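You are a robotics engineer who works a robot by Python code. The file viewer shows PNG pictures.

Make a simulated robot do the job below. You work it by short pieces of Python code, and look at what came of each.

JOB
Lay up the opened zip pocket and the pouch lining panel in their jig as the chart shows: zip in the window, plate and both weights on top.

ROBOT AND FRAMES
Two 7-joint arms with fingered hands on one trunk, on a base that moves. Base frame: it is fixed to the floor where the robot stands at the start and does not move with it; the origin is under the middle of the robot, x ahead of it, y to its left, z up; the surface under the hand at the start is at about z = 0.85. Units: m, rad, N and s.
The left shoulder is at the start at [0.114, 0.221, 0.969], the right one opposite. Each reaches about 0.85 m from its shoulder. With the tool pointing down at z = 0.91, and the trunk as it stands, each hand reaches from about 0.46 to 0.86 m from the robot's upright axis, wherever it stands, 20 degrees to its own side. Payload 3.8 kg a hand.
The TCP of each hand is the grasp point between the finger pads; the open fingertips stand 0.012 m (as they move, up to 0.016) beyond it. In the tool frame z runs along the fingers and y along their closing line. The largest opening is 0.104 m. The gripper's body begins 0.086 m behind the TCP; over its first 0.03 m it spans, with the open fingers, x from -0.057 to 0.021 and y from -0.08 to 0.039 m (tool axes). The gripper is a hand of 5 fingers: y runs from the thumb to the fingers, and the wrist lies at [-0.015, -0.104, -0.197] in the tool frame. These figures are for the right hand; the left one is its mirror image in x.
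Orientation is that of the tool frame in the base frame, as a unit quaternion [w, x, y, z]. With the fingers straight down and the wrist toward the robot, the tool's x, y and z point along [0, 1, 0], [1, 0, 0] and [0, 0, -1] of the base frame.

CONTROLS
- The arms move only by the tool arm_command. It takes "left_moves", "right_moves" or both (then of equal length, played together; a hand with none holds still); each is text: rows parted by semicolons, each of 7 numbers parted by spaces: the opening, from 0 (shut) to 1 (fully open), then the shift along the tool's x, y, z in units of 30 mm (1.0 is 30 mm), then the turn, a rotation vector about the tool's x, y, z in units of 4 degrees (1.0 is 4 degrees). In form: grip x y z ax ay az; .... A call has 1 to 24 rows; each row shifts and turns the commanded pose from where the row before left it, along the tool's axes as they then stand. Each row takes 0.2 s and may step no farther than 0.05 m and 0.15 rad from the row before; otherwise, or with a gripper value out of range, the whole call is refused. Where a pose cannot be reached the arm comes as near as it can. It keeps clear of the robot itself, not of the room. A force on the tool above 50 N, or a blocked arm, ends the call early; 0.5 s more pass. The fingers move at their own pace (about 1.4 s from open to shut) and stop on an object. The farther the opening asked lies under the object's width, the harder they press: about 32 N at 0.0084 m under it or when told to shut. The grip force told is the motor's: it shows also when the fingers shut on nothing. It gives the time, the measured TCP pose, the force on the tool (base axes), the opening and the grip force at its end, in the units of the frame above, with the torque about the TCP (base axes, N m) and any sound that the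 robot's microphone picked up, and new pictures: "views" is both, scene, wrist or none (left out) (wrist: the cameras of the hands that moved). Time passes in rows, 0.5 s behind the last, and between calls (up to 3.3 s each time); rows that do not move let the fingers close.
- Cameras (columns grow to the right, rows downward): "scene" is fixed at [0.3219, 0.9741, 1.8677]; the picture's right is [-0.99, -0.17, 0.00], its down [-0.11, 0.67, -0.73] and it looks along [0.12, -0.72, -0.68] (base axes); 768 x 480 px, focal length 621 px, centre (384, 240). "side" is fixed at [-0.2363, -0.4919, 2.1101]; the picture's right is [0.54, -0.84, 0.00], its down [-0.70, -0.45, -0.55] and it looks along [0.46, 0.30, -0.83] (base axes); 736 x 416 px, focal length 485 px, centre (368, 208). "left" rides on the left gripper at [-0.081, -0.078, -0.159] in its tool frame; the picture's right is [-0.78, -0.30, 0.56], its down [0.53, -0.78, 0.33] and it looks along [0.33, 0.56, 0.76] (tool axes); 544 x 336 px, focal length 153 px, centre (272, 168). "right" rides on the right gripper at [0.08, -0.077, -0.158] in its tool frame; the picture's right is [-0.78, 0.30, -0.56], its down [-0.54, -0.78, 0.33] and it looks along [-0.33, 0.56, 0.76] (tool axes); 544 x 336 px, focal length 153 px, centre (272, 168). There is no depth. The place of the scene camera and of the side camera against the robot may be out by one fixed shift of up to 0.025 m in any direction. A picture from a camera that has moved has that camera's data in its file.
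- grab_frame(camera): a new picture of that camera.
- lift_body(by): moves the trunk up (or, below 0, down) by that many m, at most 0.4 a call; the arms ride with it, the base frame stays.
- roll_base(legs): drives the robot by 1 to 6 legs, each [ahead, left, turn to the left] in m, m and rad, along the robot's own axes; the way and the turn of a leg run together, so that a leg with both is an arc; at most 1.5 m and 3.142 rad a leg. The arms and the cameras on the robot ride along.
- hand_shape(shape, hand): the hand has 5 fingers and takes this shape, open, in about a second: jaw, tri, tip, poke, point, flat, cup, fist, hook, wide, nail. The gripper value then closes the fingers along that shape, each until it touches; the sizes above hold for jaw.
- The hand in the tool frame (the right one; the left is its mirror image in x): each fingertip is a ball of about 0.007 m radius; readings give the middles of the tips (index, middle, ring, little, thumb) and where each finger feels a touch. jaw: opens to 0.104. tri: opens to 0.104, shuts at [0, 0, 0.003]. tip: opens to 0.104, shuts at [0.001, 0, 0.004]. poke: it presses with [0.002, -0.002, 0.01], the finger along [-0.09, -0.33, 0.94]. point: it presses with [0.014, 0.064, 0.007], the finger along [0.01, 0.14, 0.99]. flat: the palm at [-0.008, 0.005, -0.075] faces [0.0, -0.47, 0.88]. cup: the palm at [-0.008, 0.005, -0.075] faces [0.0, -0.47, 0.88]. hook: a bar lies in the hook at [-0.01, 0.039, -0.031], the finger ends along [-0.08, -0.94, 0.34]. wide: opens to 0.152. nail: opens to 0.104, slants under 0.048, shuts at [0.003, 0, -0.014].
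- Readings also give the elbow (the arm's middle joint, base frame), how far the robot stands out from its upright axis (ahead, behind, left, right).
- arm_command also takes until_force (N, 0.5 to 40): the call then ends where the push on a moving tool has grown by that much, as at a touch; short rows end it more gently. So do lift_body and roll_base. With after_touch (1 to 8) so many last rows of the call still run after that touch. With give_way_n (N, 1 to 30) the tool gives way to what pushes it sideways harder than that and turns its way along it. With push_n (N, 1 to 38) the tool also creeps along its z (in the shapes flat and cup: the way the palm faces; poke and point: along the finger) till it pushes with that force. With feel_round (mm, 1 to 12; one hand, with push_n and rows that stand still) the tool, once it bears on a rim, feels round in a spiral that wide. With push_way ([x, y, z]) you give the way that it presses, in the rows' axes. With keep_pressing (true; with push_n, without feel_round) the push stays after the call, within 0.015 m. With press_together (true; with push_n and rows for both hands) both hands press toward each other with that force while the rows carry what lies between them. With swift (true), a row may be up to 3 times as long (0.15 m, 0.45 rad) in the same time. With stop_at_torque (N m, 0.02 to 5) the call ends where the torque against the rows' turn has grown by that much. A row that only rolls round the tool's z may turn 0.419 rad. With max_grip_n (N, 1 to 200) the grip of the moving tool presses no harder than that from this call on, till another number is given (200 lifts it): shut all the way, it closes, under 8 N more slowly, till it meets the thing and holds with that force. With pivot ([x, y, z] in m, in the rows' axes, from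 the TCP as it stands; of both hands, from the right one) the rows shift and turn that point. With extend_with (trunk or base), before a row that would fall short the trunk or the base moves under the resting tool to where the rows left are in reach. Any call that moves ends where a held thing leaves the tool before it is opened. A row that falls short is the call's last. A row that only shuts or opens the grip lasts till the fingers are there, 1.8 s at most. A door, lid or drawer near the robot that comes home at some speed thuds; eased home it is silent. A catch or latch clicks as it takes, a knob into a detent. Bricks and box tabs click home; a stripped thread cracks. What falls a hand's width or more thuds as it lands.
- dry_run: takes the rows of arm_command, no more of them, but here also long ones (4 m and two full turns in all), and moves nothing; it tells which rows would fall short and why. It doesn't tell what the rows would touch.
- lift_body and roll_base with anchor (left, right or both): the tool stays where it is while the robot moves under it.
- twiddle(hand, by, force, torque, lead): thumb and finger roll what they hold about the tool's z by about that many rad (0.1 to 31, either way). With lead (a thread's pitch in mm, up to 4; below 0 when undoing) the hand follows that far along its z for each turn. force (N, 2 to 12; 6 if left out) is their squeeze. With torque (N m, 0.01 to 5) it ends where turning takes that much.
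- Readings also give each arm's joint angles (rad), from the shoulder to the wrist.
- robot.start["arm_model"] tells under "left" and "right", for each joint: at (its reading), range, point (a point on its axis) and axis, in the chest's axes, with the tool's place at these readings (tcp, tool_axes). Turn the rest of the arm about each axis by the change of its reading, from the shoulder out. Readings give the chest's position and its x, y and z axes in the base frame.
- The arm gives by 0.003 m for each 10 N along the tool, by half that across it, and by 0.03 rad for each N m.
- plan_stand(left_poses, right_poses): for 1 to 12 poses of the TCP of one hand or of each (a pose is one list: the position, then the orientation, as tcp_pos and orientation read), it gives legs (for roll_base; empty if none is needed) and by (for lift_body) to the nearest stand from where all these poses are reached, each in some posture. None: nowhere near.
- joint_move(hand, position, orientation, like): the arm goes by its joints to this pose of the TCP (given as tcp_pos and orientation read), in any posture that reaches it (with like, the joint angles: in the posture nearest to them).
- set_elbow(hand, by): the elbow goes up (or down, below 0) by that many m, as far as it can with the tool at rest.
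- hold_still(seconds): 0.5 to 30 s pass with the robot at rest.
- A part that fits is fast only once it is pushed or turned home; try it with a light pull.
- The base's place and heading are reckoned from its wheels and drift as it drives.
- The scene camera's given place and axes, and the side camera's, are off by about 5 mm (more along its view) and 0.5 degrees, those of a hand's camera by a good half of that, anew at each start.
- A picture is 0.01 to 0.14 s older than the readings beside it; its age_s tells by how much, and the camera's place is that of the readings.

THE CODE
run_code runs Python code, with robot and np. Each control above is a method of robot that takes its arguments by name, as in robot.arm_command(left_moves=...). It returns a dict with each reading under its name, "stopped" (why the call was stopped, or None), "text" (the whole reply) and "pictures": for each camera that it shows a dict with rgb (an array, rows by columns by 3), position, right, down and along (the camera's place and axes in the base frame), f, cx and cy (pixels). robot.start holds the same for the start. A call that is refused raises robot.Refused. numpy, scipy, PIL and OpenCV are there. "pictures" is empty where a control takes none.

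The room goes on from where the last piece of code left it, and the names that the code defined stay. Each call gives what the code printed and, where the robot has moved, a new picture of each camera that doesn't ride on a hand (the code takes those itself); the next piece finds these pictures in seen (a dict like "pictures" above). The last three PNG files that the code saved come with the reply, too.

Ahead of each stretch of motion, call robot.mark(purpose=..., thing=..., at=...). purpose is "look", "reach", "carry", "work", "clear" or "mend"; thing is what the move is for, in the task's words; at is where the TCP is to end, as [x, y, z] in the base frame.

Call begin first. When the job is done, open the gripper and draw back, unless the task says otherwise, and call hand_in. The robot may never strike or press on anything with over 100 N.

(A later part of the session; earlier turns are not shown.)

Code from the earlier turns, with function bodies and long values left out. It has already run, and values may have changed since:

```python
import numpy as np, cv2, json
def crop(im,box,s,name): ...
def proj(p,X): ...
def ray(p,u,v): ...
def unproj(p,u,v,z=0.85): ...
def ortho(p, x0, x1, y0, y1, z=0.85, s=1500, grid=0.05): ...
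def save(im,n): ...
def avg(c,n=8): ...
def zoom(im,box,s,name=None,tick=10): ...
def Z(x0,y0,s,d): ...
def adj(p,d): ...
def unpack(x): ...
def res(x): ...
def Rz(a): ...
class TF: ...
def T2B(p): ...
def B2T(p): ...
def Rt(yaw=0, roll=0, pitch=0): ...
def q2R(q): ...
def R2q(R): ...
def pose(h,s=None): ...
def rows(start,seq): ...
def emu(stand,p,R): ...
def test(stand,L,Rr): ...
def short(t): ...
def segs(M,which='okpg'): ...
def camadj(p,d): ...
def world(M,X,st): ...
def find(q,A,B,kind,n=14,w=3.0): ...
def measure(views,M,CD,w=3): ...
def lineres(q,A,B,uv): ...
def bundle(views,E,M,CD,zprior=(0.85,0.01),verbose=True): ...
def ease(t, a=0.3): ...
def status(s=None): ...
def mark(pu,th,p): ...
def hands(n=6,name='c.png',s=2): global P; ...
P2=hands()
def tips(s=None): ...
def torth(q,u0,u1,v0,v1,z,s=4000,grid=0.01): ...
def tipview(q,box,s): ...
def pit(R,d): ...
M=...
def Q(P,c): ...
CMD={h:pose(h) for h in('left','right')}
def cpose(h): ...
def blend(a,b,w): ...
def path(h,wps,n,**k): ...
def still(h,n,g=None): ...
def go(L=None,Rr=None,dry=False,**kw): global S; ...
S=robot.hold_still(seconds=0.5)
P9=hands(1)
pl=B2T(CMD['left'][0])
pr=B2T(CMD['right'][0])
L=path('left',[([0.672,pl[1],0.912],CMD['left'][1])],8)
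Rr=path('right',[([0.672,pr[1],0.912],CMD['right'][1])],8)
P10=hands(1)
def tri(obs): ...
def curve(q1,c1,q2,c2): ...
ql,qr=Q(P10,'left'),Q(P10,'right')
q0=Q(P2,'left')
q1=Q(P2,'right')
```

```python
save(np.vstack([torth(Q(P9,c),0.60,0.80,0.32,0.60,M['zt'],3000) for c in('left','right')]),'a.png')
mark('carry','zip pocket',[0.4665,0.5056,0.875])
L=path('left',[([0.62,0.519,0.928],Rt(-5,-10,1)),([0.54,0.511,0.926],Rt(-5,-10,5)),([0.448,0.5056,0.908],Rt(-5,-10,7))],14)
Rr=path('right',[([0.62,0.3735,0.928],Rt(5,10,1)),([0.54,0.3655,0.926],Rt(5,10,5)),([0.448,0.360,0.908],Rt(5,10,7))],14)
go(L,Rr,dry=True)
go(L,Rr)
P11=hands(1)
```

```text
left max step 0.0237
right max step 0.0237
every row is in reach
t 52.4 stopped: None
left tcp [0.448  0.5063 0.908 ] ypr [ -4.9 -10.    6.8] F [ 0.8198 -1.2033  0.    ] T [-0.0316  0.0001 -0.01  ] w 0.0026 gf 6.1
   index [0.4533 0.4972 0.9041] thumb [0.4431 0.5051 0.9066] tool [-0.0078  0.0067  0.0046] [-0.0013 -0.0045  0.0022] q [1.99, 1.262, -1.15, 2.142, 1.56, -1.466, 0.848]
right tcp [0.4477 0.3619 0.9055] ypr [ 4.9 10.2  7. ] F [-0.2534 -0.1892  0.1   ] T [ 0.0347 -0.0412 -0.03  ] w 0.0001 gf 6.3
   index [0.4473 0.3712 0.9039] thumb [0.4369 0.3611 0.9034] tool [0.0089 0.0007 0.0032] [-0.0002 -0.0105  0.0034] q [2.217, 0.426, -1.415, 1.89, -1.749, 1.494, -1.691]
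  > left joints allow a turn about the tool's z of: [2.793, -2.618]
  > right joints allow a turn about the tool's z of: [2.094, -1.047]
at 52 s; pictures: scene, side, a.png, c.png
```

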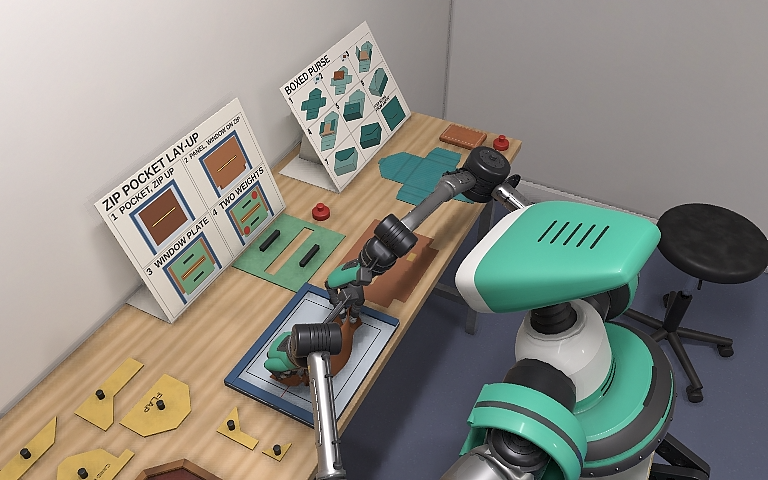

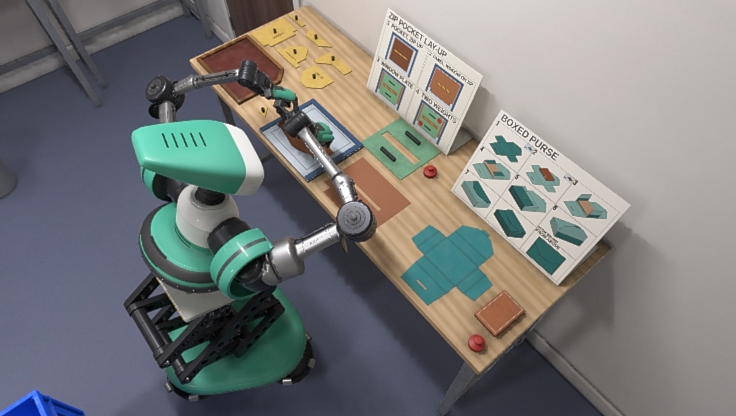

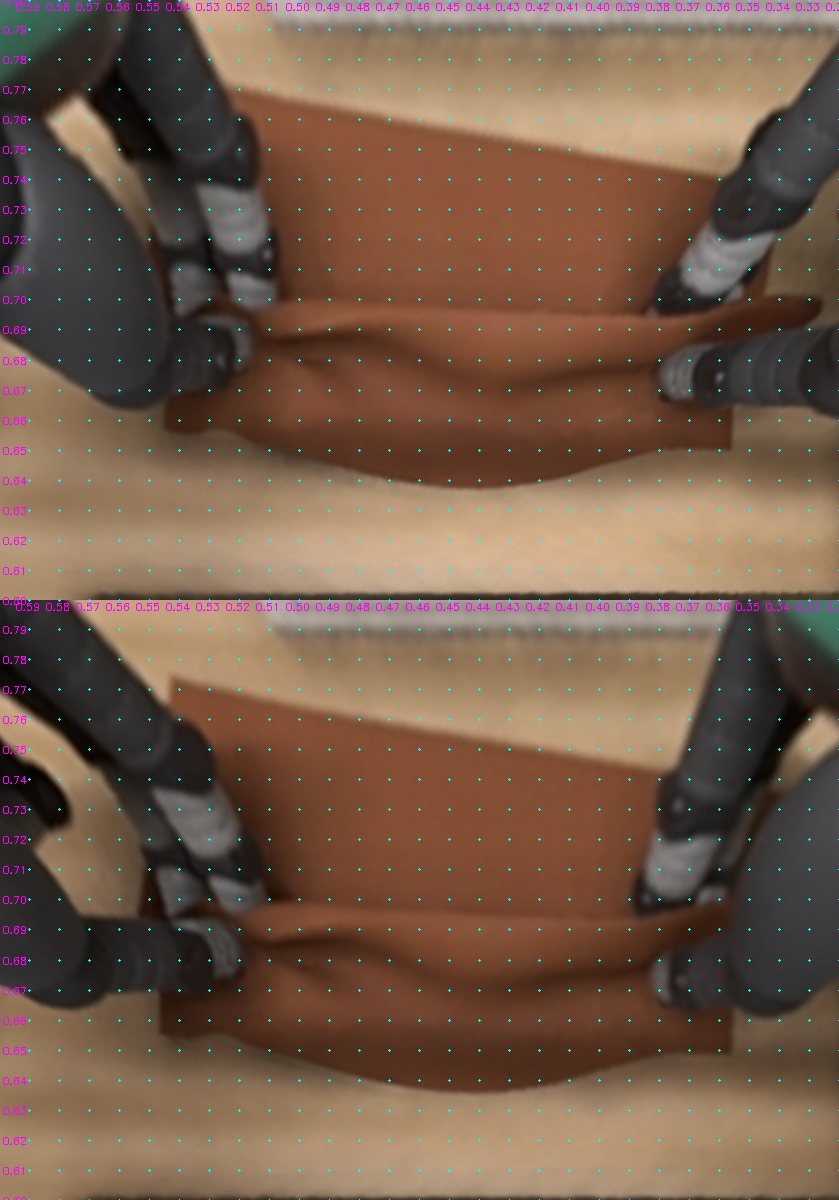

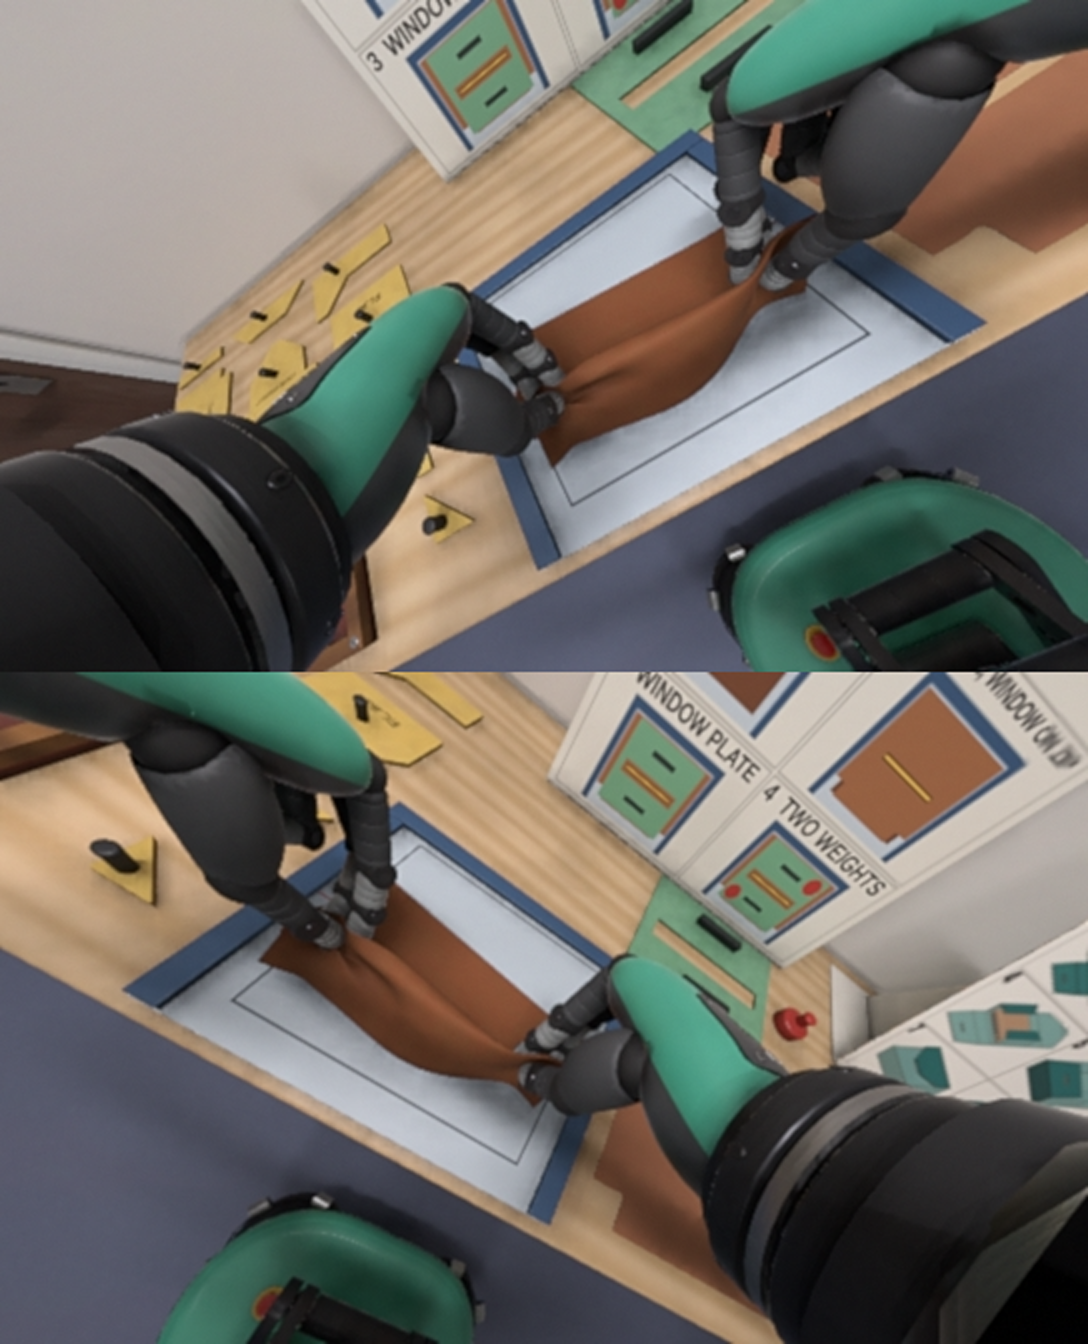

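```python
ql,qr=Q(P11,'left'),Q(P11,'right')
print(tri([(ql,(278,233)),(qr,(130,144))]),tri([(ql,(403.5,146)),(qr,(268.5,215.5))]))
mark('carry','zip pocket',[0.455,0.5056,0.877])
L=path('left',[([0.452,0.5056,0.893],Rt(-5,-10,4)),([0.455,0.5056,0.879],Rt(-5,-10,-1.1))],8)
Rr=path('right',[([0.461,0.360,0.894],Rt(5,10,4)),([0.465,0.360,0.879],Rt(5,10,-1.2))],8)
go(L,Rr)
P12=hands(1)
```

```text
(array([0.4127, 0.5189, 0.9045]), 0.0009) (array([0.4286, 0.3423, 0.8801]), 0.001)
t 54.4 stopped: None
left tcp [0.4553 0.5052 0.8794] ypr [ -5.4 -10.   -0.9] F [-0.0013 -0.6325  2.9   ] T [-0.0095 -0.0031  0.    ] w 0.0025 gf 12.6
   index [0.4616 0.4947 0.8773] thumb [0.4507 0.504  0.8774] tool [-0.0094  0.0072  0.0039] [-0.0013 -0.0045  0.0022] q [1.908, 1.365, -1.173, 2.274, 1.407, -1.286, 0.902]
right tcp [0.463  0.3613 0.8787] ypr [ 5.1 10.  -1.3] F [0.0358 2.1187 1.9   ] T [ 0.0253 -0.0127 -0.03  ] w 0.0001 gf 8.3
   index [0.4629 0.3706 0.8771] thumb [0.4526 0.3607 0.8751] tool [0.0089 0.0007 0.0032] [-0.0002 -0.0105  0.0034] q [2.19, 0.45, -1.494, 1.984, -1.955, 1.431, -1.592]
  > left joints allow a turn about the tool's z of: [3.491, -2.618]
  > right joints allow a turn about the tool's z of: [5.236, -1.047]
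at 54 s; pictures: scene, side, c.png
```

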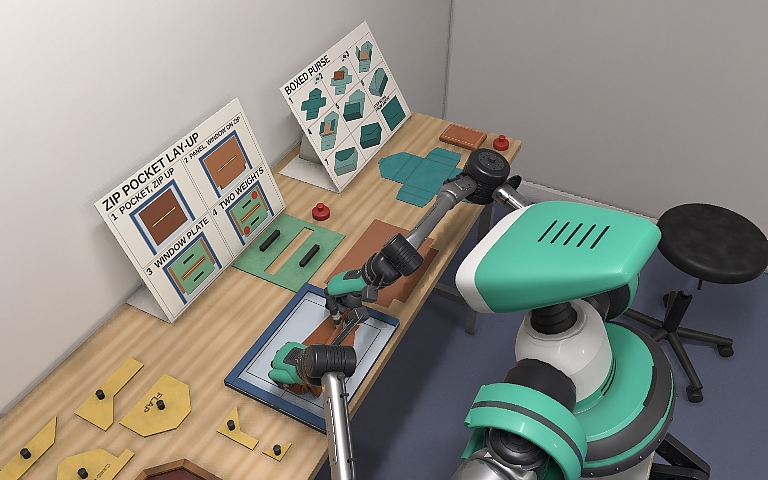

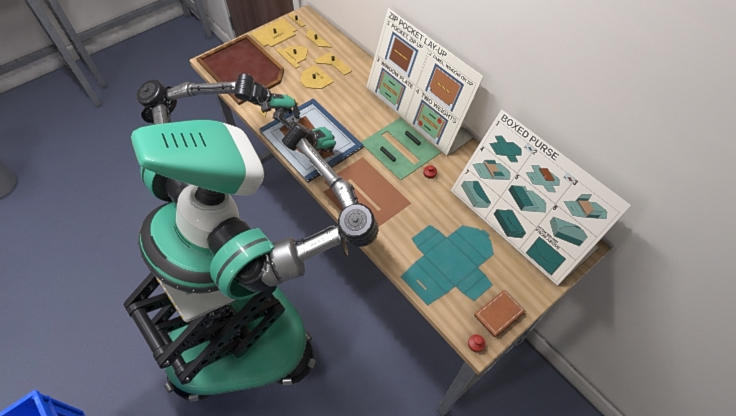

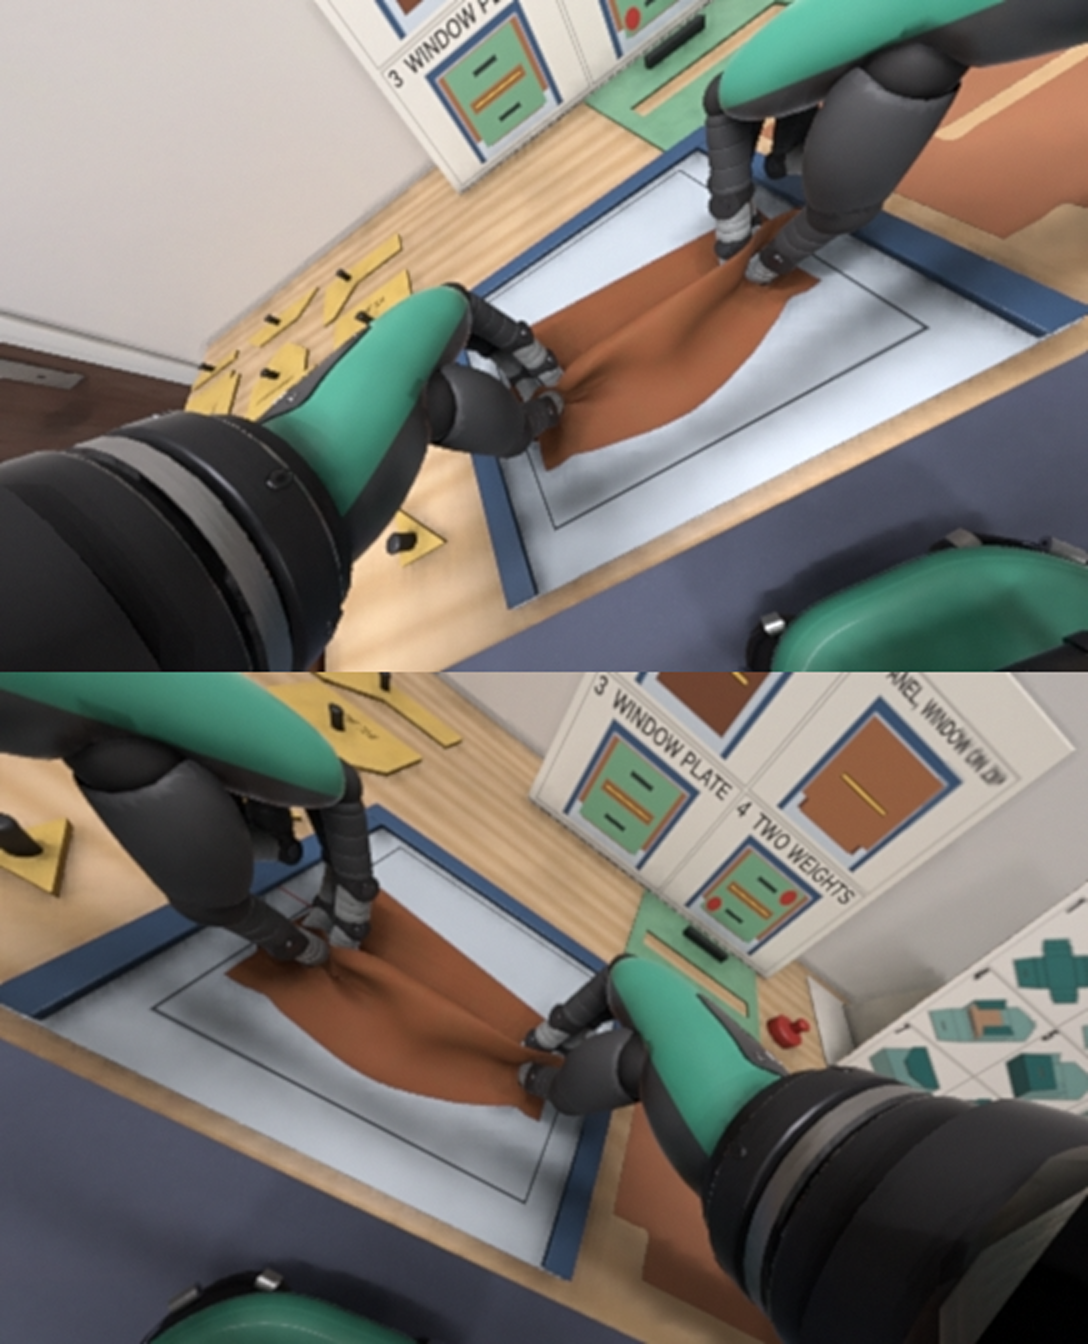

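```python
mark('carry','zip pocket',[0.455,0.5056,0.876])
n=11
L=[(0.62*min(1,(i+1)/(n-1)),*CMD['left']) for i in range(n)]
Rr=[(0.82*min(1,(i+1)/(n-1)),*CMD['right']) for i in range(n)]
go(L,Rr,push_n=3.5)
P13=hands(2)
ZJ=M['zt']+M['hj']
save(np.vstack([torth(Q(P13,c),0.37,0.61,0.29,0.58,ZJ,3000) for c in('left','right')]),'a.png')
```

```text
t 61.3 stopped: None
left tcp [0.4538 0.5052 0.8749] ypr [-5.5 -9.8 -1.2] F [-1.1065  0.1603  3.1   ] T [ 0.0409 -0.1234  0.    ] w 0.0678 gf 6.6
   index [0.4916 0.4924 0.8733] thumb [0.4128 0.5089 0.8705] tool [-0.0088  0.0388  0.0039] [ 0.0005 -0.0412  0.0036] q [1.895, 1.372, -1.176, 2.283, 1.391, -1.272, 0.908]
right tcp [0.4635 0.3619 0.8752] ypr [ 5.2  9.9 -1.2] F [-1.5792  0.9518  3.1   ] T [ 0.0035  0.1486 -0.01  ] w 0.0741 gf 4.4
   index [0.5016 0.3736 0.8724] thumb [0.4257 0.3604 0.8707] tool [0.0075 0.0389 0.005 ] [ 0.0011 -0.0379  0.0039] q [2.185, 0.447, -1.497, 1.983, -1.958, 1.429, -1.59]
  > left_mean force: [-0.82, 0.55, 2.91]
  > left_touch: [-, [0.0136, 0.0426, 0.0119], -, -, -]
  > right_mean force: [-0.4, -0.03, 2.72]
  > right_touch: [-, -, -, -, [-0.005, -0.0427, 0.0114]]
  > left joints allow a turn about the tool's z of: [3.665, -2.618]
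  > right joints allow a turn about the tool's z of: [5.236, -1.047]
at 61 s; pictures: scene, side, c.png, a.png
```

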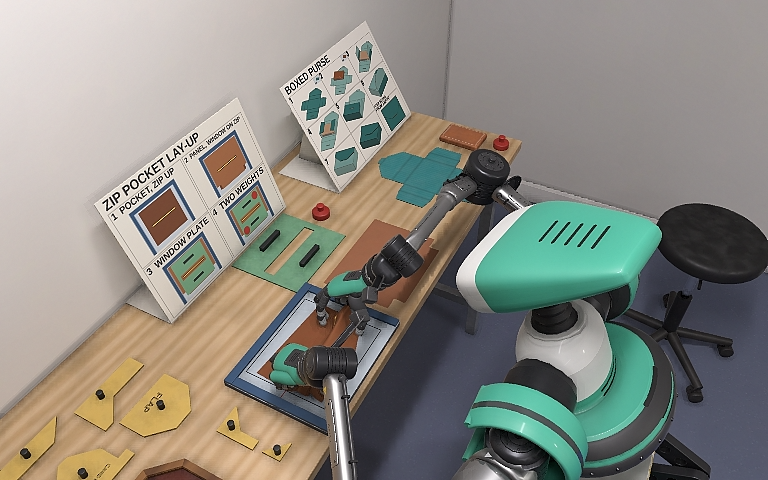

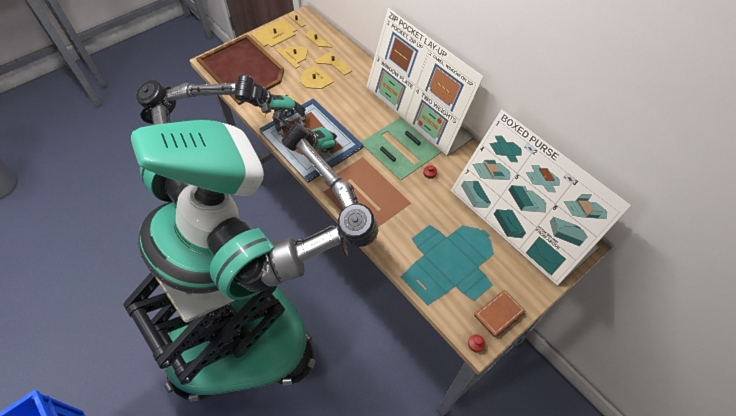

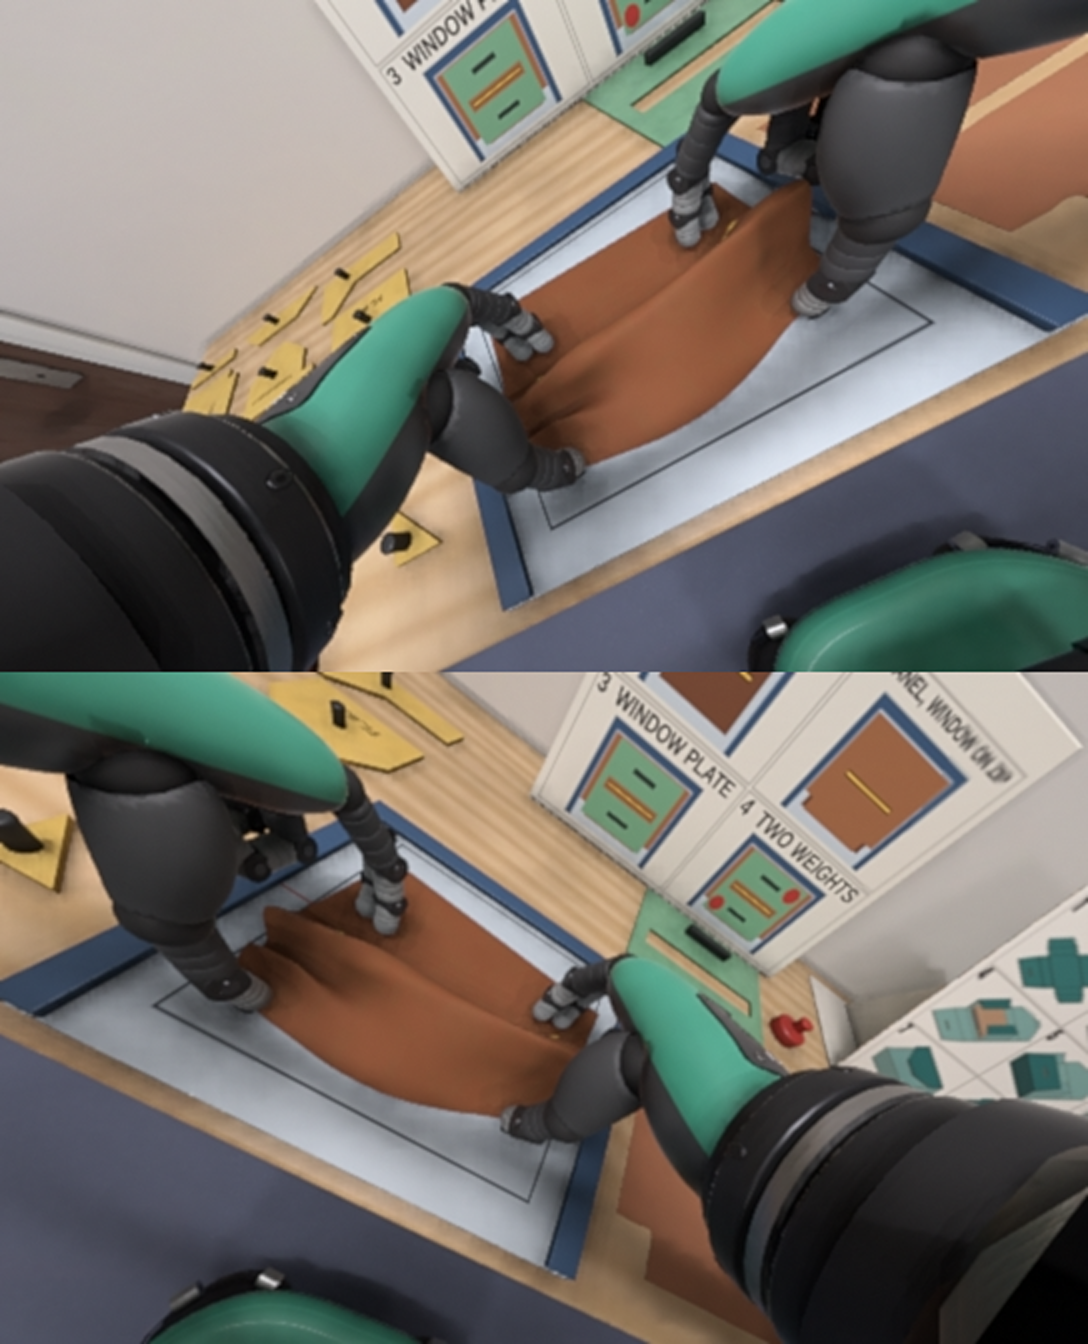

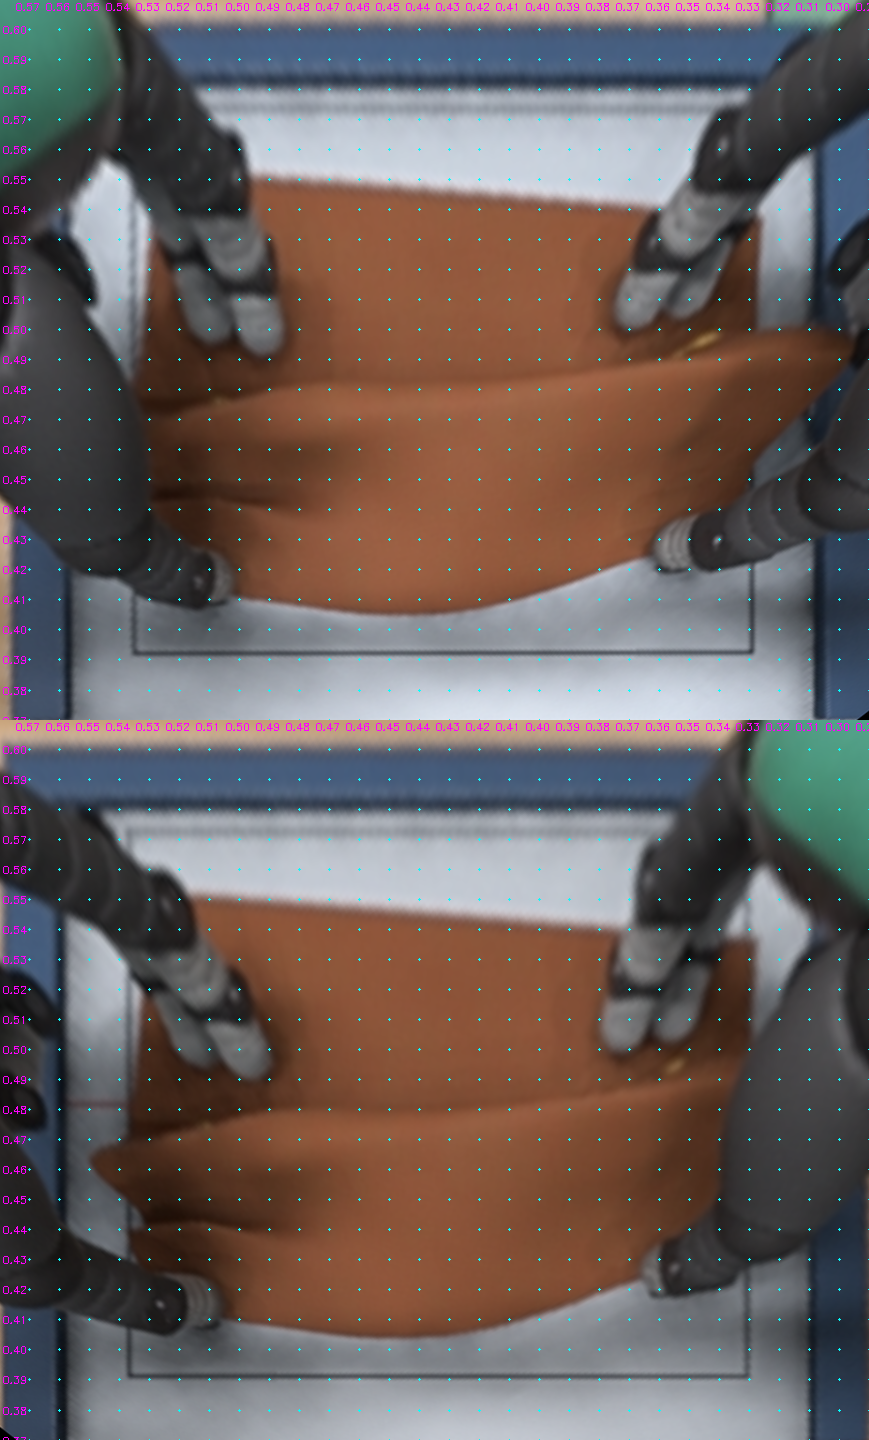

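```python
S=robot.hold_still(seconds=0.5); status(); print(S['left_fingertips'],S['right_fingertips'])
P13=hands(2)
save(np.vstack([zoom(P13['left']['rgb'],(215,60,475,270),4.5,tick=20),zoom(P13['right']['rgb'],(60,60,320,270),4.5,tick=20)]),'c.png')
save(np.hstack([zoom(P13['scene']['rgb'],(220,275,410,440),4.5,tick=20),zoom(P13['side']['rgb'],(255,85,370,195),6.75,tick=20)[:742]]),'b.png')
```

```text
t 61.8 stopped: None
left tcp [0.4569 0.5054 0.8753] ypr [-5.4 -9.9 -1.1] F [ 1.7069 -0.3829  2.6   ] T [-0.016 -0.079 -0.04 ] w 0.0472 gf 0.2
   index [0.4844 0.4942 0.8733] thumb [0.4336 0.5063 0.8733] tool [-0.0081  0.0284  0.004 ] [-0.001  -0.0233  0.0018] q [1.895, 1.37, -1.178, 2.281, 1.391, -1.272, 0.906]
right tcp [0.4645 0.3606 0.8743] ypr [ 5.1  9.9 -1.3] F [ 0.1886 -0.5696  1.8   ] T [-0.0159 -0.0474 -0.04  ] w 0.0661 gf 0.8
   index [0.5029 0.3738 0.8729] thumb [0.4243 0.3576 0.8705] tool [0.0094 0.0393 0.004 ] [-0.0001 -0.0404  0.0029] q [2.185, 0.447, -1.499, 1.984, -1.963, 1.429, -1.588]
  > left_mean force: [0.74, 0.14, 3.14]
  > left_touch: [-, [0.0127, 0.0351, 0.0109], -, -, -]
  > right_mean force: [-1.06, -0.15, 2.71]
  > right_touch: [-, [-0.0125, 0.0419, 0.0118], -, -, [-0.0052, -0.045, 0.0105]]
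[[-0.0081, 0.0284, 0.004], [0.0092, 0.036, 0.0021], [0.0251, -0.0072, -0.0596], [0.0361, -0.0088, -0.065], [-0.001, -0.0233, 0.0018]] [[0.0094, 0.0393, 0.004], [-0.0087, 0.0422, 0.004], [-0.0253, -0.0066, -0.0612], [-0.0354, -0.0082, -0.0668], [-0.0001, -0.0404, 0.0029]]
at 62 s; pictures: scene, side, c.png, b.png
```

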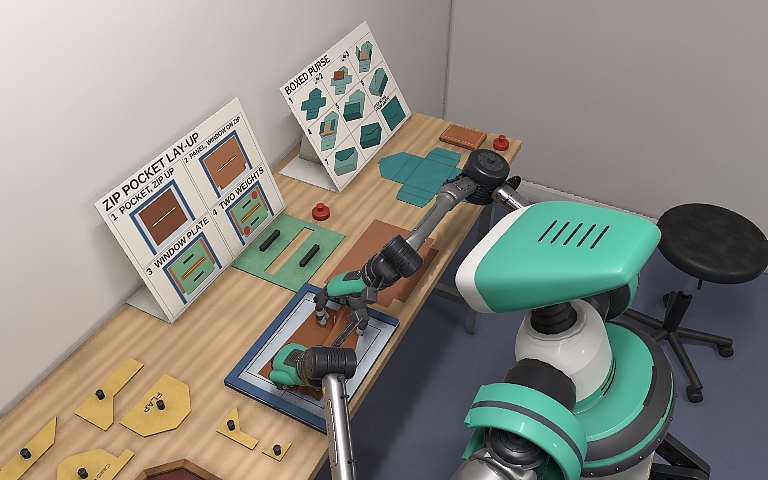

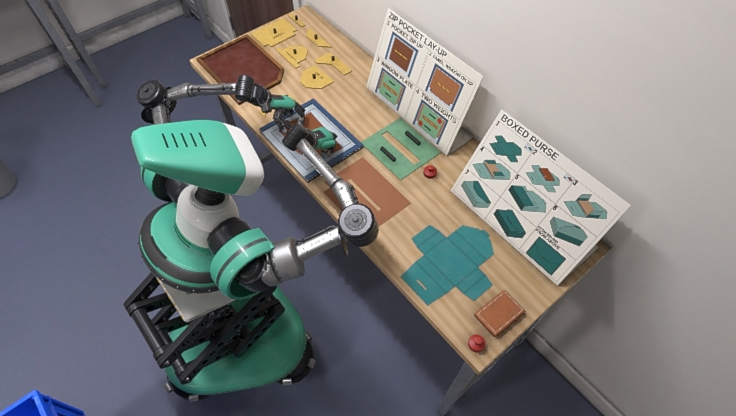

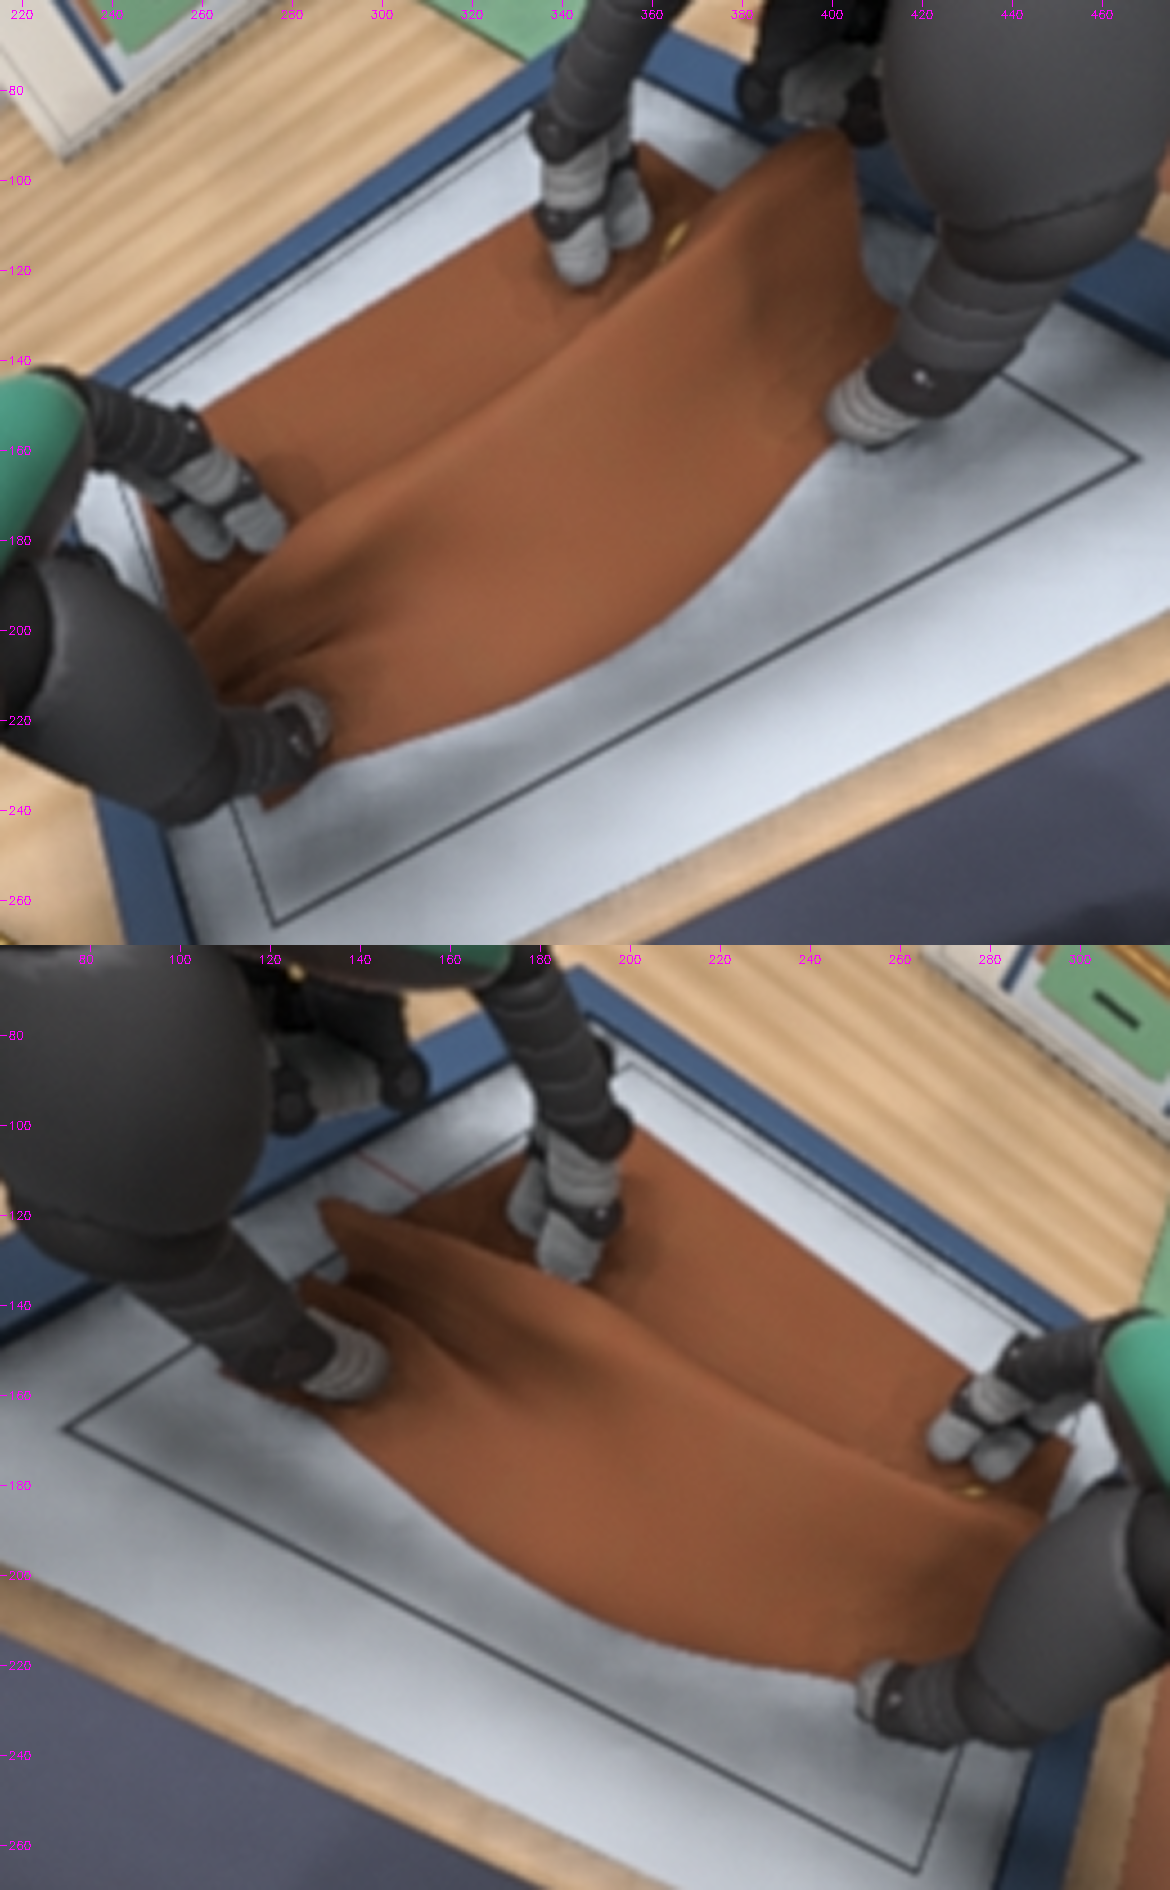

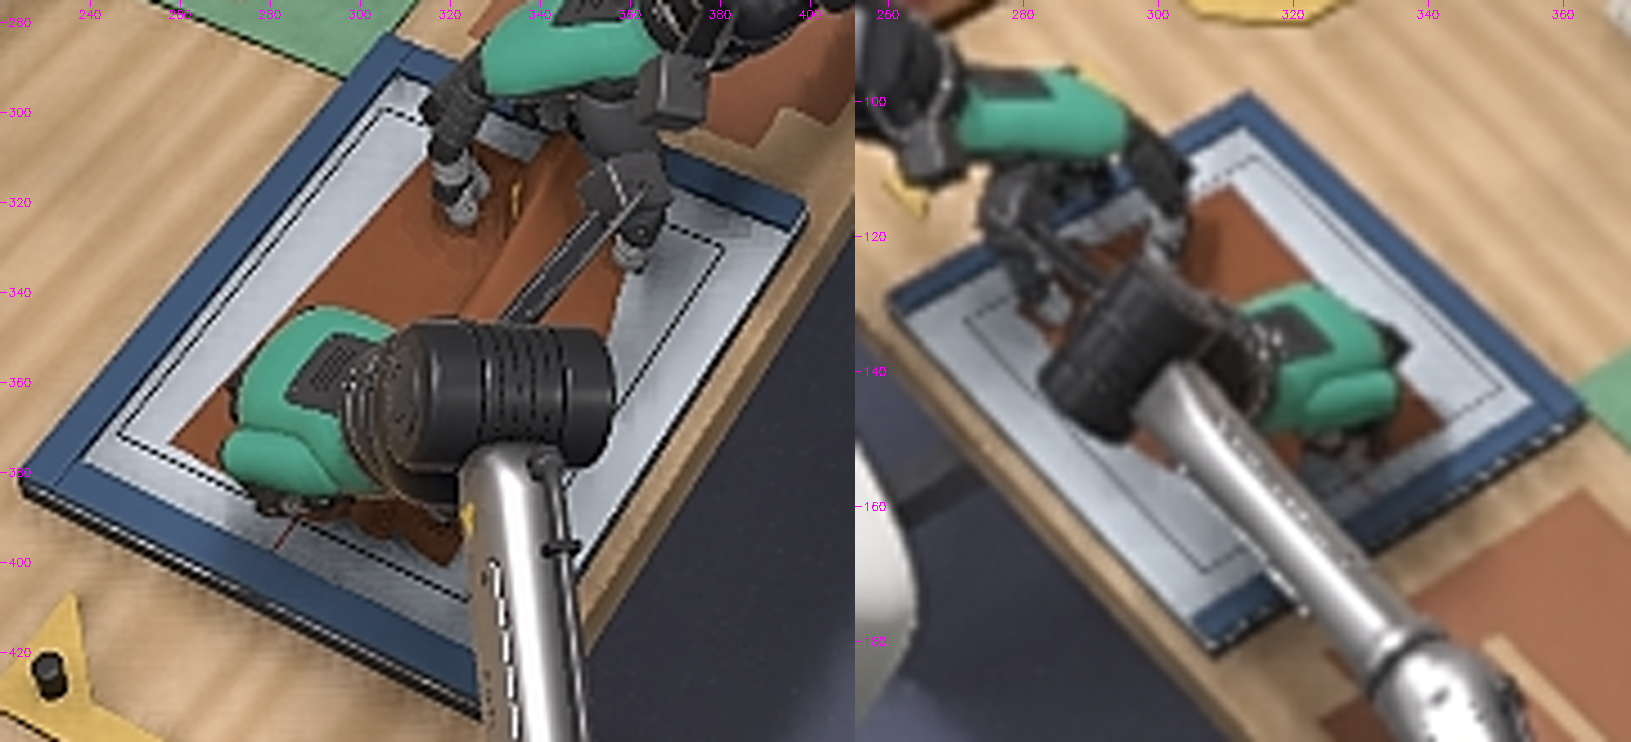

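```python
print(B2T(unproj(Q(P13,'scene'),258,373.5,ZJ)),B2T(unproj(Q(P13,'side'),342.5,148.5,ZJ)))
mark('work','zip pocket',[0.475,0.507,0.878])
pl=B2T(CMD['left'][0]); pr=B2T(CMD['right'][0]); print(pl,pr)
L=path('left',[(pl+[0.0005,0,0.003],Rt(-5,-10,3.5))],2,a=0.01); Rr=path('right',[(pr+[0.0005,0,0.0035],Rt(5,10,3.5))],2,a=0.01)
L+=path('left',[(pl+[0.018,0.002,0.003],Rt(-5,-10,3.5))],8,start=L[-1][1:]); Rr+=path('right',[(pr+[0.025,0.002,0.0035],Rt(5,10,3.5))],8,start=Rr[-1][1:])
go(L,Rr,push_n=3.5,max_grip_n=200)
P14=hands(2)
def jigview(P,name='a.png',s=3000):
    save(np.hstack([torth(Q(P,c),0.36,0.61,0.295,0.575,ZJ,s) for c in('left','right')]),name)
jigview(P14)
```

```text
[0.5506 0.5294 0.8621] [0.5359 0.3277 0.8621]
[0.455  0.5047 0.8739] [0.465  0.3609 0.874 ]
t 64.3 stopped: None
left tcp [0.4701 0.5065 0.8791] ypr [-5.2 -9.7  3.4] F [-4.1738  0.1981  5.7   ] T [ 0.0409 -0.1234  0.03  ] w 0.0652 gf 0.0
   index [0.5084 0.4939 0.8744] thumb [0.4291 0.5102 0.8783] tool [-0.0081  0.0395  0.0038] [ 0.0002 -0.0411  0.0032] q [1.904, 1.274, -1.173, 2.152, 1.442, -1.351, 0.848]
right tcp [0.4862 0.3649 0.879 ] ypr [ 5.3 10.3  3. ] F [-1.3913  0.066   4.7   ] T [-0.0194 -0.196   0.01  ] w 0.0849 gf 0.1
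   index [0.5341 0.3798 0.8737] thumb [0.4353 0.3609 0.8785] tool [0.0092 0.0493 0.0045] [ 0.0006 -0.051   0.0033] q [2.168, 0.415, -1.478, 1.834, -1.88, 1.405, -1.719]
  > left_touch: [-, [0.0123, 0.0381, 0.012], -, -, -]
  > right_touch: [-, [-0.0127, 0.0497, 0.0123], -, -, -]
  > left joints allow a turn about the tool's z of: [3.316, -2.618]
  > right joints allow a turn about the tool's z of: [2.094, -0.873]
at 64 s; pictures: scene, side, c.png, a.png
```

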